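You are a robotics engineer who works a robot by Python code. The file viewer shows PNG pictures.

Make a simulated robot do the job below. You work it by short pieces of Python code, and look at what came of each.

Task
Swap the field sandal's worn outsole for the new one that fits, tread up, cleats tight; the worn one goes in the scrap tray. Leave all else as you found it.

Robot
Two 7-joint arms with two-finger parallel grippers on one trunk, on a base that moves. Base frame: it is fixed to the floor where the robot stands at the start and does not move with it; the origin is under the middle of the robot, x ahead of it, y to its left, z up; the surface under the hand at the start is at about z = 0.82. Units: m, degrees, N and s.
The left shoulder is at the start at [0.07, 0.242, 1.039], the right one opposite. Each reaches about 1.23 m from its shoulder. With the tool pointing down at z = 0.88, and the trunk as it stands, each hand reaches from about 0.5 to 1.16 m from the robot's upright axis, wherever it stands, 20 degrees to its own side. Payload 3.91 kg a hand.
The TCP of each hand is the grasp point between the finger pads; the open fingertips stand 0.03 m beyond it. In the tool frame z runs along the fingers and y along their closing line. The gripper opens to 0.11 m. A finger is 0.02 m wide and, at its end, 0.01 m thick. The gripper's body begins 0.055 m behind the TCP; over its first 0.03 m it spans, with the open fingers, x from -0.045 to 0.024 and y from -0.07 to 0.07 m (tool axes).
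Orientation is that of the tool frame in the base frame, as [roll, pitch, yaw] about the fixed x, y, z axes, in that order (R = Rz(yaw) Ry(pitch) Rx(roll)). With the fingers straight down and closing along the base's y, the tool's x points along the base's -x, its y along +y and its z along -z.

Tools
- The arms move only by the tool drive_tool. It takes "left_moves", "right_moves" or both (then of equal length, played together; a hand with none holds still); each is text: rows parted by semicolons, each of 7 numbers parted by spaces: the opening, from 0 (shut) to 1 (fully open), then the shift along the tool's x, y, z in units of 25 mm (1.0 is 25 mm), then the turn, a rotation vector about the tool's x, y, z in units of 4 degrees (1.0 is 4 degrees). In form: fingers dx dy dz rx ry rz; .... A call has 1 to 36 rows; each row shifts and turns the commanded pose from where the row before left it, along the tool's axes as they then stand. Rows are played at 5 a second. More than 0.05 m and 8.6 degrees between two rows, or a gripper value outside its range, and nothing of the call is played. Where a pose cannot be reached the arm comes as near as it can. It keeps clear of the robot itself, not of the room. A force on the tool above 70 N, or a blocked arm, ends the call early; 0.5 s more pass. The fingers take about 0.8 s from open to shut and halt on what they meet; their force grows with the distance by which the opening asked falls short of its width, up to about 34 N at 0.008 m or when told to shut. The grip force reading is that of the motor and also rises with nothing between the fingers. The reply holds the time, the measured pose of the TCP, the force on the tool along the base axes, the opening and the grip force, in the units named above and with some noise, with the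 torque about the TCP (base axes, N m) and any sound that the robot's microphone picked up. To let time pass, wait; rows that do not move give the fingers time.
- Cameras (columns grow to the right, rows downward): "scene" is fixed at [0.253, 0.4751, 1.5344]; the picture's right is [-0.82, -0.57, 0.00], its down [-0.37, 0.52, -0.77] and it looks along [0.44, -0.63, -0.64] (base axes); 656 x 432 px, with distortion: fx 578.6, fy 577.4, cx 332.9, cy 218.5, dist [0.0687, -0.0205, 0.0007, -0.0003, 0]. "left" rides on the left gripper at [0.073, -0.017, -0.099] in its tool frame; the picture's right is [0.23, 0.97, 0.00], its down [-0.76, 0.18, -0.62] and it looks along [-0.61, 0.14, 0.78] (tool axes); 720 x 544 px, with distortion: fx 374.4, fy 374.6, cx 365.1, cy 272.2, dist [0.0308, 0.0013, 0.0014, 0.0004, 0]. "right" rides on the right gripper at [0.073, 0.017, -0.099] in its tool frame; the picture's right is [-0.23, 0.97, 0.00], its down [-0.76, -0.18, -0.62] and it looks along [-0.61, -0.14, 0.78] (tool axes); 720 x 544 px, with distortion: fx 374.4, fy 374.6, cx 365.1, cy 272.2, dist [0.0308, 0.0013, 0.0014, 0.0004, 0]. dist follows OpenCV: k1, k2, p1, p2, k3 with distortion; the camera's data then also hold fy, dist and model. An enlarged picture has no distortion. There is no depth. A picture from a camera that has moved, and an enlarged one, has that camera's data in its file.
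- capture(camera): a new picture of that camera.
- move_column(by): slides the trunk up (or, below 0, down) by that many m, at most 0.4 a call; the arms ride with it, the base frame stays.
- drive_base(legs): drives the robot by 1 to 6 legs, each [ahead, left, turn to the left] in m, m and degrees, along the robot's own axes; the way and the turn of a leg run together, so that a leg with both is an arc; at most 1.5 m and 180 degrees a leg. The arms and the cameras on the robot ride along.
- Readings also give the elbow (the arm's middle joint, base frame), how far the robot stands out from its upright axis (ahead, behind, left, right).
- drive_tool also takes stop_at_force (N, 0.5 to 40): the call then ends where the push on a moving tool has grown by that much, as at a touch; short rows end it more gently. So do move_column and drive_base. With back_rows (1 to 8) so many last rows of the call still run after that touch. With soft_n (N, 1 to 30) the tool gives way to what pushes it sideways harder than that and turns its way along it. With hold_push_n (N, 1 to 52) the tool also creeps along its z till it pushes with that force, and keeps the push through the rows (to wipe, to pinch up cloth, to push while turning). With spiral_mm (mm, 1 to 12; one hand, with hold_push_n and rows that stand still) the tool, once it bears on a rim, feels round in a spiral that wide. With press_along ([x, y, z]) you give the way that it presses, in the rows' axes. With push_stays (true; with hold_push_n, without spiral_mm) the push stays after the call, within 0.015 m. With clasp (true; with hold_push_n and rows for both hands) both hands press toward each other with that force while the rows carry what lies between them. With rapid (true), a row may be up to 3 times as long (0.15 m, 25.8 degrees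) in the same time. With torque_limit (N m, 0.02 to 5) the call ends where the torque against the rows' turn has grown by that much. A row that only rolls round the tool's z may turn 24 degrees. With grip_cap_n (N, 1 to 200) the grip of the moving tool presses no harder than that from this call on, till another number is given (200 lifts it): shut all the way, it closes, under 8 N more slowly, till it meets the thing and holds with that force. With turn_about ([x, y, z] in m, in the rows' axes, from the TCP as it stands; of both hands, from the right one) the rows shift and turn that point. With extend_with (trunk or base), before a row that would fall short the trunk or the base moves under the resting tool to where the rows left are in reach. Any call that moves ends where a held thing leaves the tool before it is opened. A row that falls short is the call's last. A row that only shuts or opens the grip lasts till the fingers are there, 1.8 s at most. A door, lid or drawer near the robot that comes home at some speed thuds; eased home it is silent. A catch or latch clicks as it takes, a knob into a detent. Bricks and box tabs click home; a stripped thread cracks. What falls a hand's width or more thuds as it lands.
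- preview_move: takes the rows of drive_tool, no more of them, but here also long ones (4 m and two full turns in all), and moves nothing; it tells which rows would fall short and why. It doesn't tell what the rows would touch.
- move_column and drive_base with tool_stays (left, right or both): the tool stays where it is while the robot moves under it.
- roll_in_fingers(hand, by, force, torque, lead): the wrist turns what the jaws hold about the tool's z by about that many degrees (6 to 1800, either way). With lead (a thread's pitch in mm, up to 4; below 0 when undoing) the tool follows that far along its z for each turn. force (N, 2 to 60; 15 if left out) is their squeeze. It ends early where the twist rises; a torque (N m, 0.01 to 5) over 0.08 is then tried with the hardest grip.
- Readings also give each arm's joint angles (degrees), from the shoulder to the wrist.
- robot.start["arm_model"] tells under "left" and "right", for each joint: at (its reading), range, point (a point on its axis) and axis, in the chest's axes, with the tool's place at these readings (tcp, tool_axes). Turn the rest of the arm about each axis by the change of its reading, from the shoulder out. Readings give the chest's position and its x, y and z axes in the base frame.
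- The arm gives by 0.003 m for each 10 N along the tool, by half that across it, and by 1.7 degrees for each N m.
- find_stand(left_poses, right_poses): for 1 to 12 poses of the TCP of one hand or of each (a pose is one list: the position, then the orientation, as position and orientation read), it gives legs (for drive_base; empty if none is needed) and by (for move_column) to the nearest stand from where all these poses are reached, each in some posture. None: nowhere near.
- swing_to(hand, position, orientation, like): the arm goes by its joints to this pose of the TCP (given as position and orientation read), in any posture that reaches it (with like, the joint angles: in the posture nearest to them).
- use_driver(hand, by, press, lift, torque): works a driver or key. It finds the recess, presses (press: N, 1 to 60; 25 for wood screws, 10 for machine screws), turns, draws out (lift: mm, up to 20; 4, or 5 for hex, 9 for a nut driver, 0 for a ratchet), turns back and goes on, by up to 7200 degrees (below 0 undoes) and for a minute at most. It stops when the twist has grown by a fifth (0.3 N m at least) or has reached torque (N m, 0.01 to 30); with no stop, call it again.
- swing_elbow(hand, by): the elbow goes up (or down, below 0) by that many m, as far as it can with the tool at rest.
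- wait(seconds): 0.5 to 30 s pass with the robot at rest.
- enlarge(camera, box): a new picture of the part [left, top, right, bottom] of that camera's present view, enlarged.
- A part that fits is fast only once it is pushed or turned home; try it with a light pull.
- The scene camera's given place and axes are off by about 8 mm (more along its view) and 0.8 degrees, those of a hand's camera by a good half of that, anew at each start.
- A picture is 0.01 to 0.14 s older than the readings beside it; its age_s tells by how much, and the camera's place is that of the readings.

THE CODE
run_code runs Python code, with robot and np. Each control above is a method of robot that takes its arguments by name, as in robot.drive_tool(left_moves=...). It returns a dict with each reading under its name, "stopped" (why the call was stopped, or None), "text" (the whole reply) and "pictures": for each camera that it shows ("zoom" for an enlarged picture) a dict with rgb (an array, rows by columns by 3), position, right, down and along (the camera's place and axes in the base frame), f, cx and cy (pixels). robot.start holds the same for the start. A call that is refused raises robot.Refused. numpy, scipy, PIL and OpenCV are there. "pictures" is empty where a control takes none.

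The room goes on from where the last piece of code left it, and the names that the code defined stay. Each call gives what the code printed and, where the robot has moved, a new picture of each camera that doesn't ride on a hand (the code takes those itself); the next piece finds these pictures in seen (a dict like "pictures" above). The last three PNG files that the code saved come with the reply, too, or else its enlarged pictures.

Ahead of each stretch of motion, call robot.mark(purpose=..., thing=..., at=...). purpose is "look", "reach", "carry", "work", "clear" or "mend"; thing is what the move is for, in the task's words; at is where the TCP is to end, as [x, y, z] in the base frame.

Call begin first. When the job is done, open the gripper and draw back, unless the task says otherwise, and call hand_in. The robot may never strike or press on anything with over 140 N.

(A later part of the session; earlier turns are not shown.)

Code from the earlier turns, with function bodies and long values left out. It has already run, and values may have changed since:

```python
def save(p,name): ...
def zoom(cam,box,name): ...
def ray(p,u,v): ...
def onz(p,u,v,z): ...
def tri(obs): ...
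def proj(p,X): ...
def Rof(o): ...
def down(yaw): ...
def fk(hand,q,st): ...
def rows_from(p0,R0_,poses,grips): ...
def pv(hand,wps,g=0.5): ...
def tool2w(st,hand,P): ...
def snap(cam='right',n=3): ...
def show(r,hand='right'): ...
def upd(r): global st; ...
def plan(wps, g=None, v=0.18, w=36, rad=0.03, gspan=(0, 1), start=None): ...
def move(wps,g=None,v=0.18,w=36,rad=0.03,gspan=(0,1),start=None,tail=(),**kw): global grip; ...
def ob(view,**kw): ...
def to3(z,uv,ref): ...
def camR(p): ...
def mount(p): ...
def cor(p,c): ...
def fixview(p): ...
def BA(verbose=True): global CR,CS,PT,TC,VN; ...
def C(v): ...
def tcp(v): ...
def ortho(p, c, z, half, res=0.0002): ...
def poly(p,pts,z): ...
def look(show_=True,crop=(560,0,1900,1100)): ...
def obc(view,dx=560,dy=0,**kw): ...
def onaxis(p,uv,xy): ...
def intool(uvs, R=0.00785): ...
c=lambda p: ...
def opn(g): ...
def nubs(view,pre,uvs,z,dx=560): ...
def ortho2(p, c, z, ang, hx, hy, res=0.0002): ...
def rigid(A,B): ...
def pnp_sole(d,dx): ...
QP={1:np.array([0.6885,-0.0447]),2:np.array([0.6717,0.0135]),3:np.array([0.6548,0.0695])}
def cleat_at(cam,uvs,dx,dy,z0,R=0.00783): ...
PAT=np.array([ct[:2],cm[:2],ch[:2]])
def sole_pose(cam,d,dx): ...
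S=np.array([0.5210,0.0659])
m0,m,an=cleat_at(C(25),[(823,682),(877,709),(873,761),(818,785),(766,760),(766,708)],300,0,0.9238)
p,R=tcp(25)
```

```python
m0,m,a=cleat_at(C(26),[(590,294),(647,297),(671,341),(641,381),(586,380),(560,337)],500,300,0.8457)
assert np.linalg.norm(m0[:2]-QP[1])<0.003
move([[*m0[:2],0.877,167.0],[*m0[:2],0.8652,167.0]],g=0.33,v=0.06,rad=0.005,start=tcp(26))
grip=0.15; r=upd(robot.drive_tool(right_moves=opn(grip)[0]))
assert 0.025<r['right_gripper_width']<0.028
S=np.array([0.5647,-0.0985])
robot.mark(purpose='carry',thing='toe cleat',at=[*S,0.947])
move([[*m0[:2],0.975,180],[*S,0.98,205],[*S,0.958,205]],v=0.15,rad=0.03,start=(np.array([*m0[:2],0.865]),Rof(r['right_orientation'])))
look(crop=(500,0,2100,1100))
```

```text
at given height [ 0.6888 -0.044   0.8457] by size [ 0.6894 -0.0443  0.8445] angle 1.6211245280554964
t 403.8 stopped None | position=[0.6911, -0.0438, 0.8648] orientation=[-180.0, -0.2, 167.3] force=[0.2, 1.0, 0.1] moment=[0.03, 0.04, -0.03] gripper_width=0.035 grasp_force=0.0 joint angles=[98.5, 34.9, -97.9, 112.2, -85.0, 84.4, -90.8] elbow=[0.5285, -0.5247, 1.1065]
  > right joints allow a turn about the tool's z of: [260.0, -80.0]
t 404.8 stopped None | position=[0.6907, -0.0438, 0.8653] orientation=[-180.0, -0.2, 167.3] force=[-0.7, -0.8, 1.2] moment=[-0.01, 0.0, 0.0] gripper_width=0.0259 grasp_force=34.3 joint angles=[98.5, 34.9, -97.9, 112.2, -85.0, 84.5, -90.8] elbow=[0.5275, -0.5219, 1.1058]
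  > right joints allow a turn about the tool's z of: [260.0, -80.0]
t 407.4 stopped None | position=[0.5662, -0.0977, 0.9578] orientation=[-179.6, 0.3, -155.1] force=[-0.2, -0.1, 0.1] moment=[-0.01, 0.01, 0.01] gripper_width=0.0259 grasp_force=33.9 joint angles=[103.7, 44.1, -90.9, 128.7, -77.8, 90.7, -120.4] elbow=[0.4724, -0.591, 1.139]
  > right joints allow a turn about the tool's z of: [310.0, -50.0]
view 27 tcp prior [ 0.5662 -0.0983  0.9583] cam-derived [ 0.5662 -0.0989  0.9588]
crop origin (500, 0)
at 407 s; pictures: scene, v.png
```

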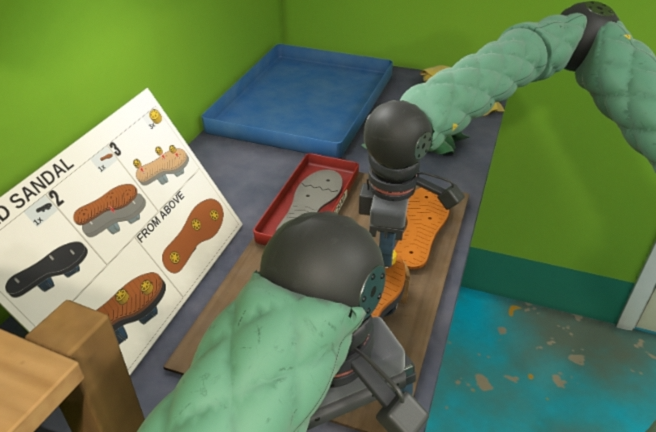

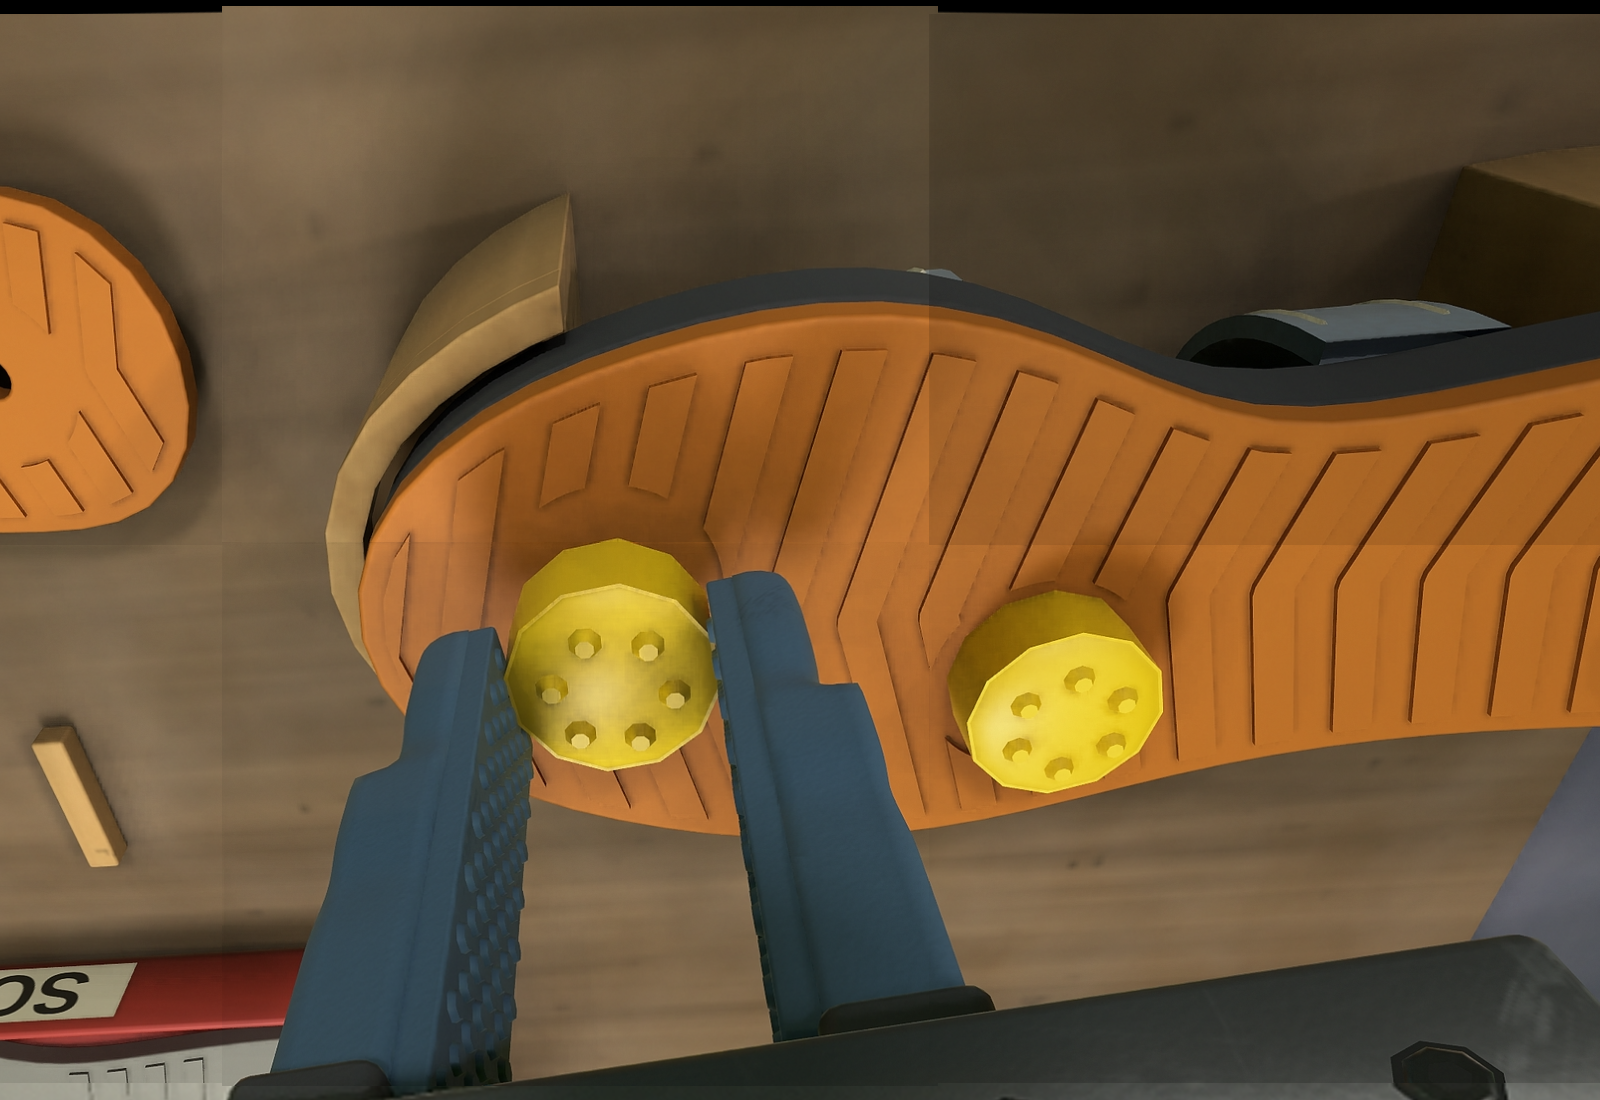

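```python
q0,q,aq=cleat_at(C(27),[(1083,685),(1127,706),(1115,751),(1063,775),(1020,755),(1030,711)],500,0,0.9238); print(q0[:2]+PAT[0]-PAT[1])
# tread corners also seen earlier, together with the bare toe stud
A=[onz(C(19),u+400,v,0.9097) for u,v in [(148,108),(270,98),(389,106),(500,128),(602,163),(450,116),(556,146)]]
B=[onz(C(27),u+500,v,0.9097) for u,v in [(503,450),(599,405),(696,375),(792,357),(887,351),(746,364),(842,352)]]
f,_=rigid(A,B); print(f(onz(C(19),641,358,0.9172)))
m0,m,an=cleat_at(TC,[(585,650),(649,653),(676,700),(641,744),(581,741),(552,696)],500,0,0.019)
p,R=tcp(27); print(p,p+R.apply(m+[0,0,0.0157]))
```

```text
at given height [ 0.5656 -0.0315  0.9238] by size [ 0.566  -0.0311  0.9232] angle 15.833780671091937
[ 0.5649 -0.0983]
turn -0.44607937102855827 res [0.0001 0.0002 0.0001 0.     0.0001 0.0002 0.0001]
[ 0.5648 -0.099 ]
at given height [0.0023 0.0002 0.019 ] by size [ 0.001  -0.0001  0.0212] angle -14.49791982260192
[ 0.5662 -0.0983  0.9583] [ 0.5656 -0.0989  0.9214]
at 407 s; pictures: none, as the robot has not moved
```

```python
ST=np.array([0.5648,-0.0987]); S=ST-down(205).apply([0.0014,0,0])[:2]
r=move([[*S,0.955,205],[*S,0.943,205]],v=0.012,rad=0.002,start=tcp(27),stop_at_force=6)
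```

```text
t 409.0 stopped stopped in row 6 (right hand): the force on the tool changed by as much as was asked; the commanded pose now lies on the row's line, as far along as the tool got | position=[0.5653, -0.0977, 0.9531] orientation=[-180.0, 0.2, -155.1] force=[0.0, -0.7, 1.1] moment=[0.01, 0.0, 0.0] gripper_width=0.0259 grasp_force=34.2 joint angles=[103.2, 44.1, -90.9, 128.8, -78.0, 90.3, -120.2] elbow=[0.4742, -0.5929, 1.1365]
  > right joints allow a turn about the tool's z of: [310.0, -50.0]
  > stopped in row 6 (right hand): the force on the tool changed by as much as was asked; the commanded pose now lies on the row's line, as far along as the tool got
at 409 s; pictures: scene
```

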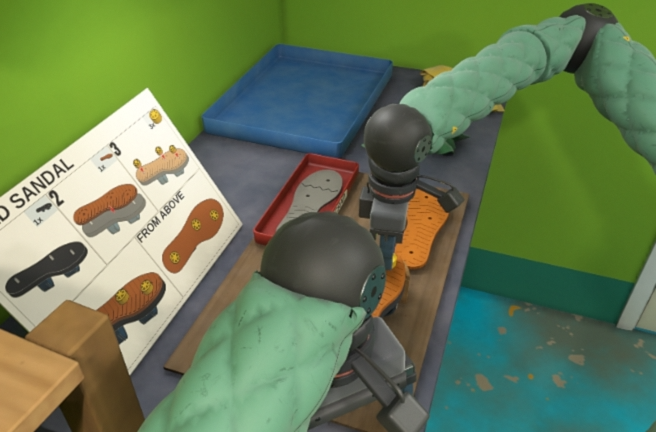

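```python
look(crop=(500,0,2100,1100))
```

```text
view 28 tcp prior [ 0.5647 -0.0979  0.9532] cam-derived [ 0.564  -0.0981  0.9532]
crop origin (500, 0)
at 409 s; pictures: v.png
```

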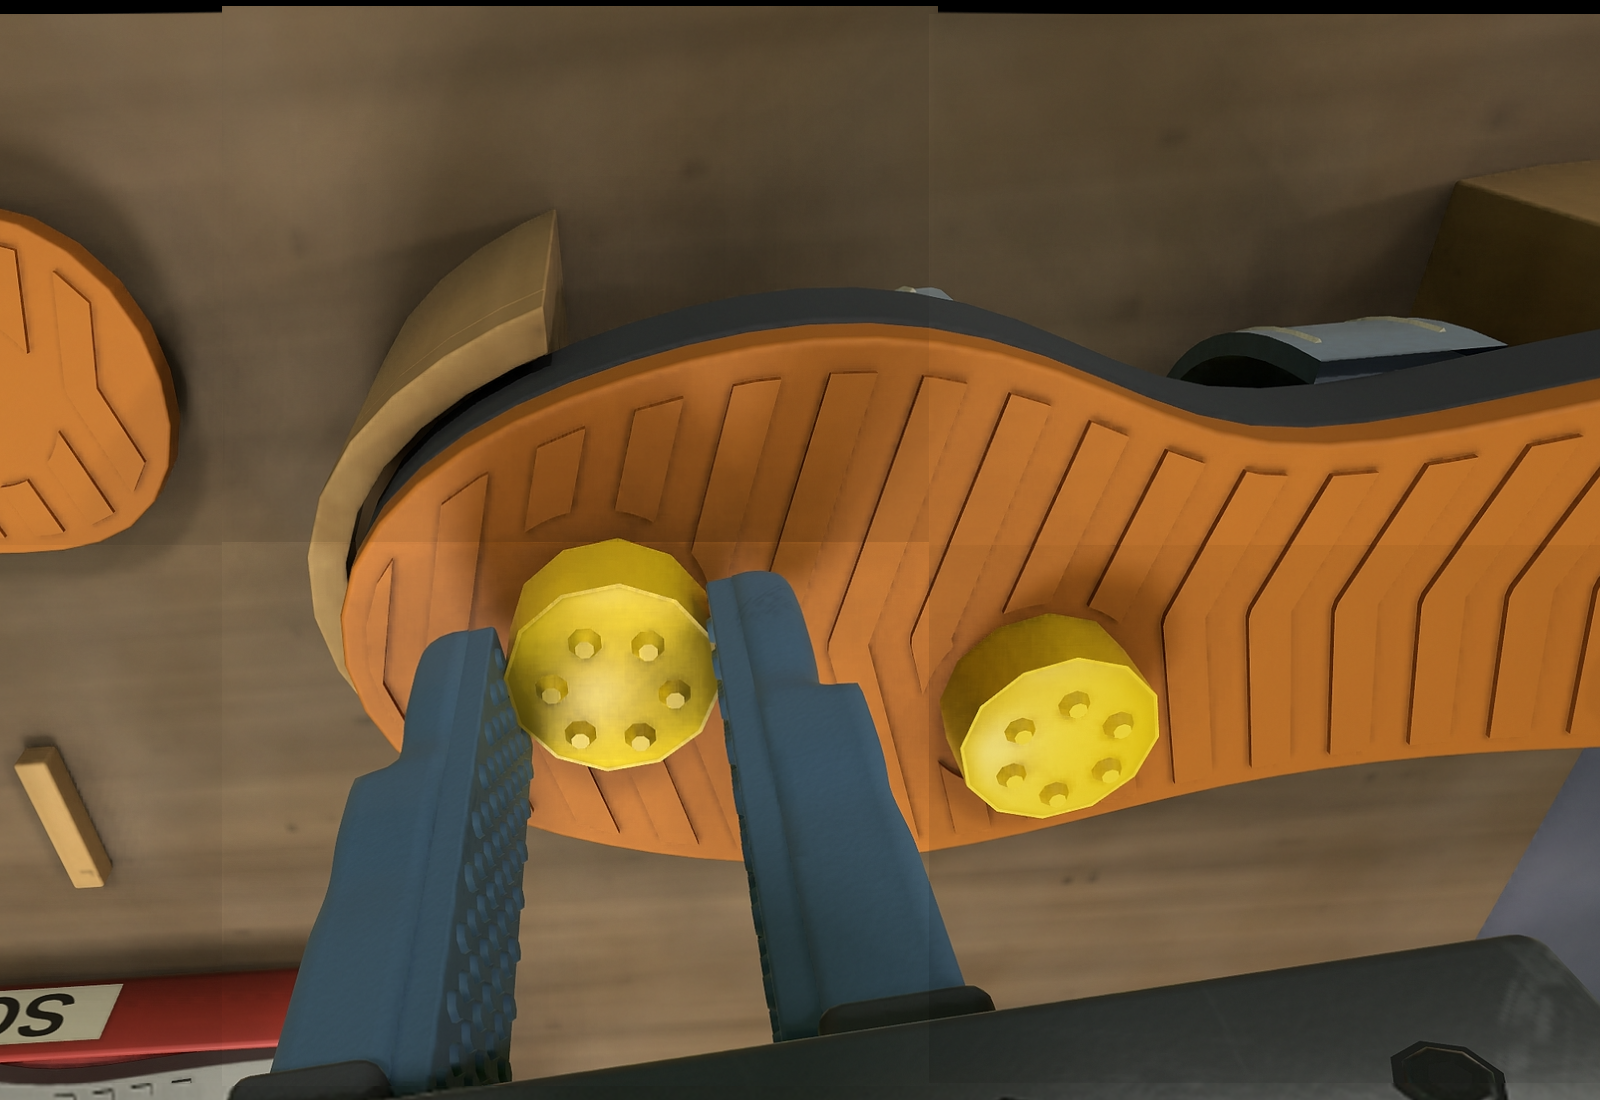

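```python
q0,q,aq=cleat_at(C(28),[(1078,711),(1123,731),(1110,777),(1058,801),(1015,781),(1024,737)],500,0,0.9238); s1=q0[:2]+PAT[0]-PAT[1]
B=[onz(C(28),u+500,v,0.9097) for u,v in [(487,475),(584,429),(682,398),(780,380),(876,374),(733,387),(831,375)]]
f,_=rigid(A,B); s2=f(onz(C(19),641,358,0.9172)); print(s1,s2)
p,R=tcp(28); print(p,p+R.apply([0.0014,0,0.036]))
```

```text
at given height [ 0.5654 -0.0325  0.9238] by size [ 0.5659 -0.0319  0.9229] angle 15.893859045833826
turn -0.33144096418394636 res [0.0001 0.0003 0.0001 0.     0.0001 0.0002 0.0001]
[ 0.5647 -0.0993] [ 0.5647 -0.0999]
[ 0.5647 -0.0979  0.9532] [ 0.5635 -0.0984  0.9172]
at 409 s; pictures: none, as the robot has not moved
```

```python
S=p[:2]+[0.0013,-0.0012]
robot.mark(purpose='carry',thing='toe cleat',at=[*S,0.9475])
r=move([[*S,0.9538,R],[*S,0.943,R]],v=0.01,rad=0.0005,start=(p,R),stop_at_force=6)
```

```text
t 411.1 stopped stopped in row 8 (right hand): the force on the tool changed by as much as was asked; the commanded pose now lies on the row's line, as far along as the tool got | position=[0.5683, -0.098, 0.9464] orientation=[-180.0, 0.2, -155.1] force=[-1.3, -1.4, 0.9] moment=[0.0, 0.03, -0.01] gripper_width=0.0259 grasp_force=34.0 joint angles=[102.6, 44.3, -91.0, 128.8, -78.6, 90.2, -120.4] elbow=[0.4748, -0.5931, 1.1321]
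  > right joints allow a turn about the tool's z of: [310.0, -50.0]
  > stopped in row 8 (right hand): the force on the tool changed by as much as was asked; the commanded pose now lies on the row's line, as far along as the tool got
at 411 s; pictures: scene
```

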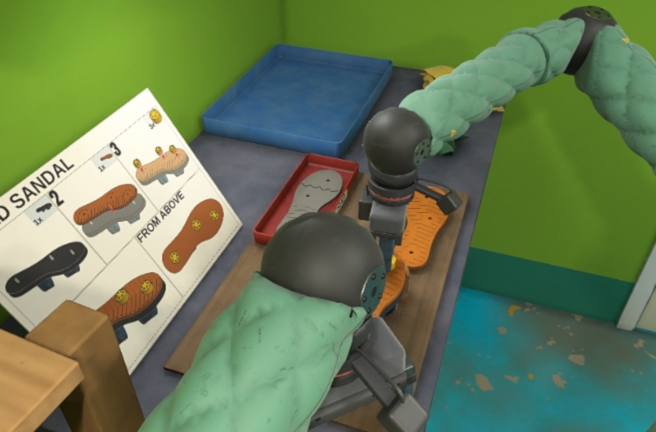

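```python
robot.mark(purpose='work',thing='toe cleat',at=[0.5652,-0.099,0.943])
steps=[6,12,19,19,19,19,19,19,12,6]
r=upd(robot.drive_tool(right_moves='; '.join('0.15 0 0 %.5f 0 0 %.3f'%(a/360*1.2/25,a/4) for a in steps),turn_about=[0.0014,0,0],torque_limit=0.25))
assert not r['stopped']
grip=0.33
r=upd(robot.drive_tool(right_moves='; '.join(opn(grip)+['0.33 %.4f 0 0 0 0 %.3f'%(0.0014/0.025 if i==0 else 0,-a/4) for i,a in enumerate(steps)])))
r=upd(robot.roll_in_fingers(hand='right',by=1150,force=15,torque=0.35,lead=1.1))
look(crop=(300,0,1900,1100))
```

```text
t 413.4 stopped None | position=[0.5639, -0.1009, 0.9477] orientation=[-180.0, -0.1, 55.0] force=[-0.2, 1.5, 0.2] moment=[0.02, -0.12, -0.01] gripper_width=0.0259 grasp_force=33.7 joint angles=[111.4, 44.0, -100.7, 129.1, -75.8, 83.7, 28.0] elbow=[0.4577, -0.5904, 1.1842]
  > right joints allow a turn about the tool's z of: [160.0, -200.0]
t 416.2 stopped None | position=[0.5657, -0.1008, 0.947] orientation=[179.8, -0.3, -154.7] force=[1.3, -0.8, 0.0] moment=[0.03, 0.01, -0.01] gripper_width=0.0362 grasp_force=0.1 joint angles=[102.5, 44.4, -90.9, 128.9, -78.2, 90.5, -120.8] elbow=[0.4706, -0.5955, 1.1304]
  > right joints allow a turn about the tool's z of: [310.0, -50.0]
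t 467.3 stopped the twist at the wrist rose to the torque asked for | position=[0.5645, -0.0996, 0.9437] orientation=[-179.5, 0.3, 37.4] force=[-0.7, 0.1, -1.3] moment=[0.01, 0.0, 0.01] gripper_width=0.0411 grasp_force=0.1 joint angles=[81.1, 41.6, -67.4, 129.0, -84.6, 106.7, 49.5] elbow=[0.4945, -0.5765, 0.9911]
  > fingers rolled: 934.0
  > strokes: 9
  > stopped: the twist at the wrist rose to the torque asked for
view 29 tcp prior [ 0.5644 -0.1002  0.9442] cam-derived [ 0.5643 -0.1009  0.9447]
crop origin (300, 0)
at 467 s; pictures: scene, v.png
```

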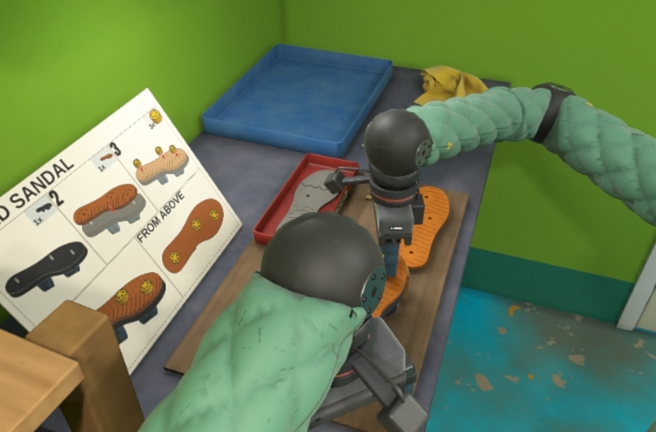

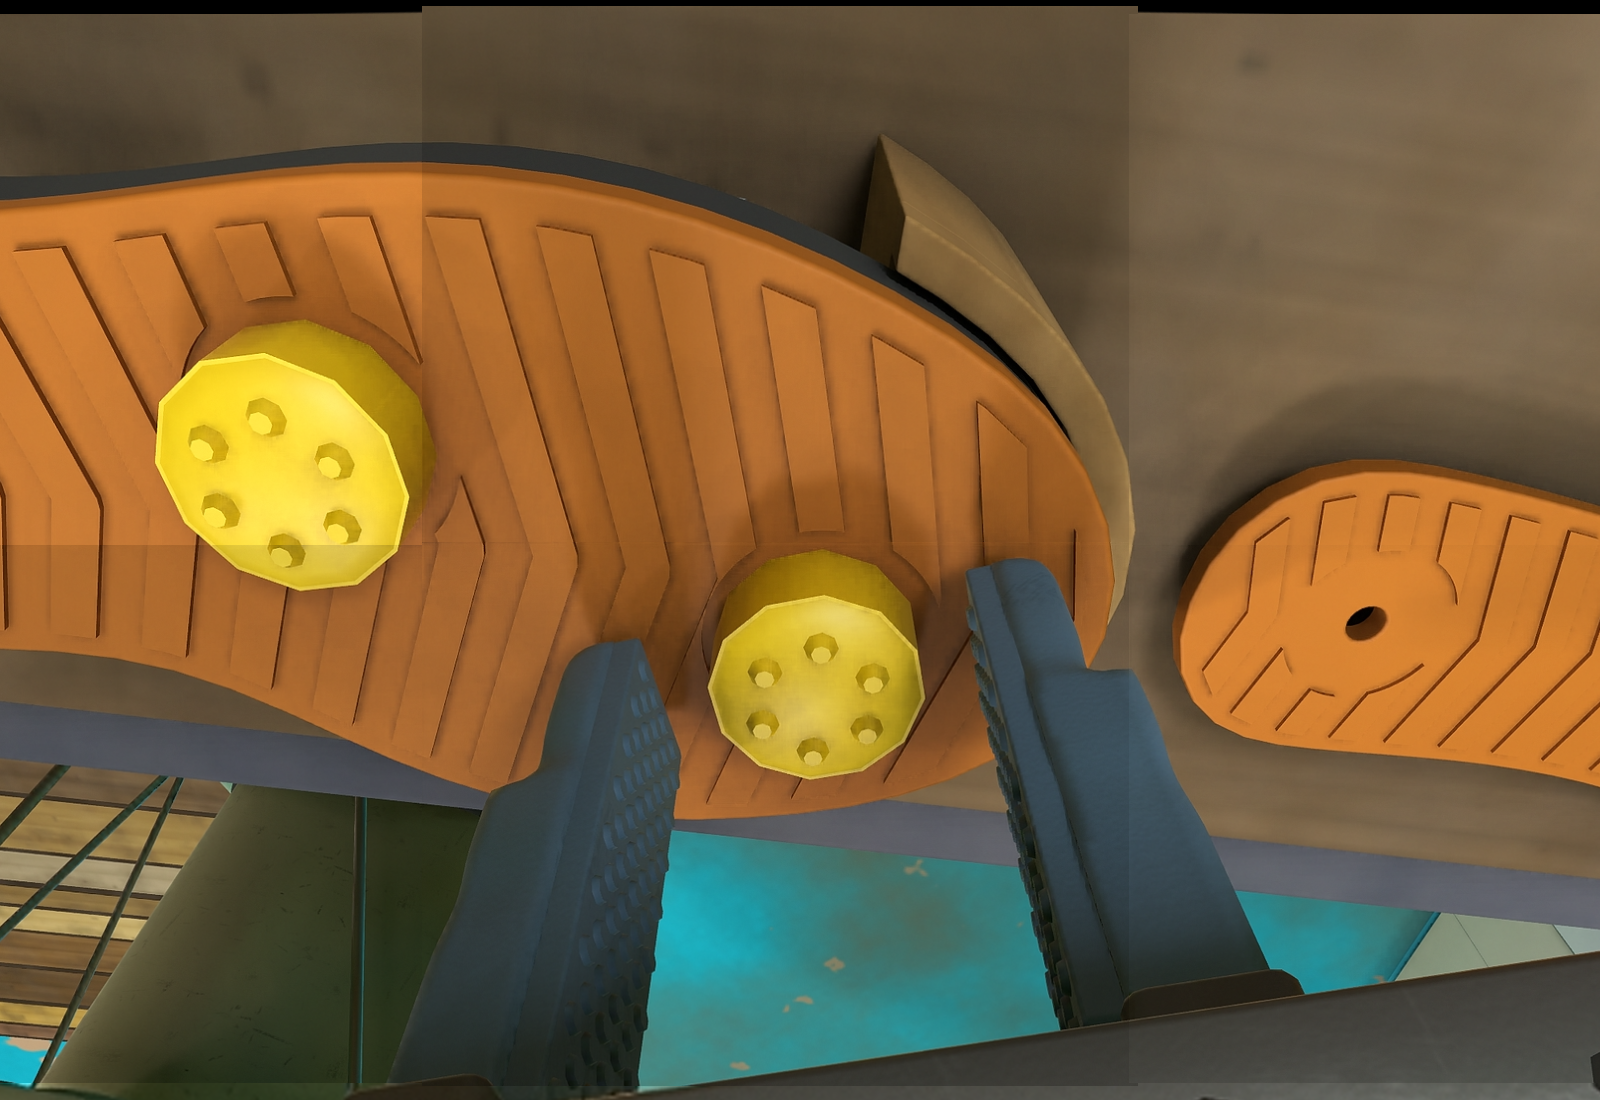

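```python
t0,t,at=cleat_at(C(29),[(821,655),(873,685),(868,737),(812,758),(762,731),(764,680)],300,0,0.9238)
q0,q,aq=cleat_at(C(29),[(260,419),(329,464),(337,532),(282,554),(215,515),(202,446)],300,0,0.9238)
print(q0-t0,PAT[1]-PAT[0],'turned',1080+39.4-at)
```

```text
at given height [ 0.5642 -0.1002  0.9238] by size [ 0.5639 -0.1003  0.9234] angle 21.228818699194434
at given height [ 0.5651 -0.0332  0.9238] by size [ 0.5647 -0.033   0.9232] angle 16.220936702077076
[0.0009 0.067  0.    ] [0.0007 0.0668] turned 1098.1711813008058
at 467 s; pictures: none, as the robot has not moved
```

```python
p,R=tcp(29); grip=0.38
robot.mark(purpose='clear',thing='toe cleat',at=[0.61,-0.11,1.11])
move([[*p[:2],0.99,37.4],[0.61,-0.11,1.11,37.4]],g=1.0,gspan=(0.25,1),v=0.16,start=(p,R))
look(crop=(100,0,1900,950))
zoom('scene',[230,40,520,330],'z1.png');
```

```text
t 469.4 stopped None | position=[0.6097, -0.1102, 1.1095] orientation=[-179.9, 0.0, 37.5] force=[0.2, -0.8, 0.5] moment=[-0.03, 0.02, 0.02] gripper_width=0.1097 grasp_force=0.2 joint angles=[107.7, 42.2, -79.5, 117.1, -67.8, 103.1, 41.2] elbow=[0.4755, -0.5777, 1.1774]
  > right joints allow a turn about the tool's z of: [140.0, -210.0]
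view 30 tcp prior [ 0.6106 -0.1101  1.1093] cam-derived [ 0.6116 -0.1099  1.1091]
crop origin (100, 0)
at 469 s; pictures: scene, v.png, z1.png
```

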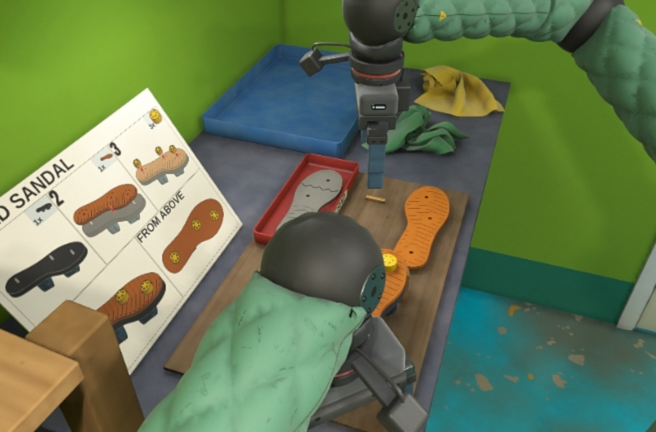

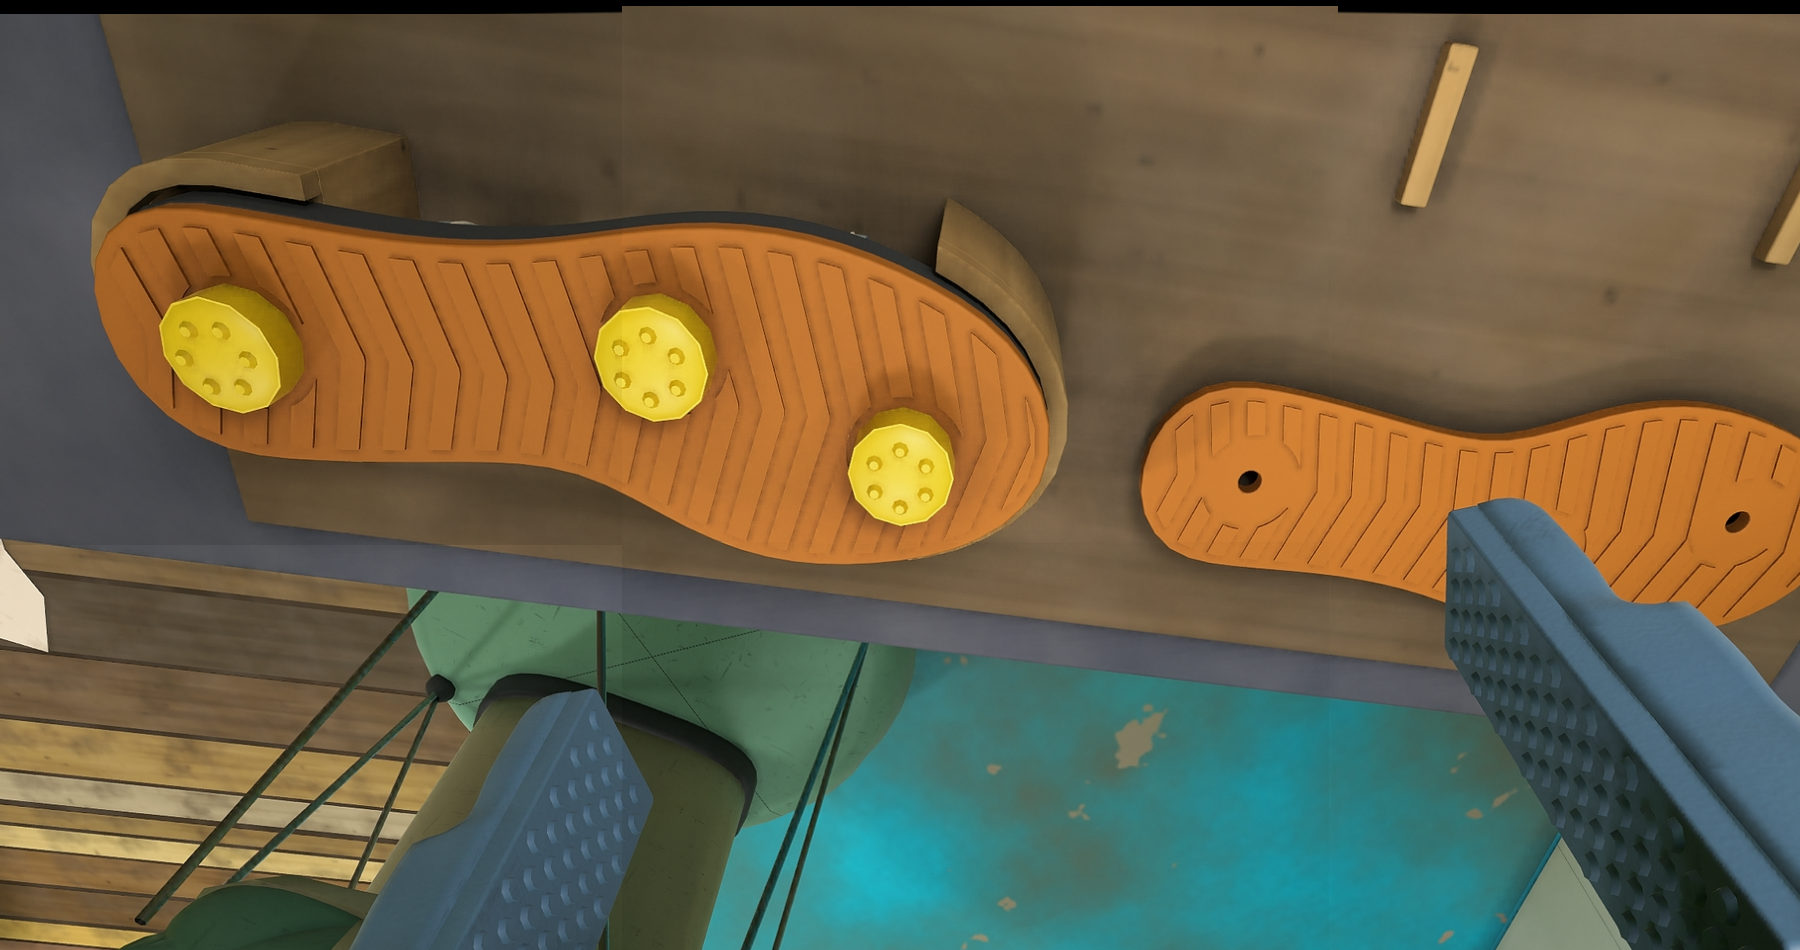

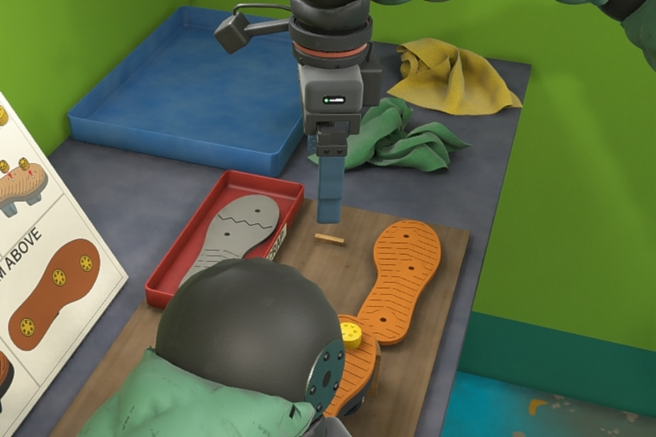

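Request:
hand_in()

```text
Handed in.
```

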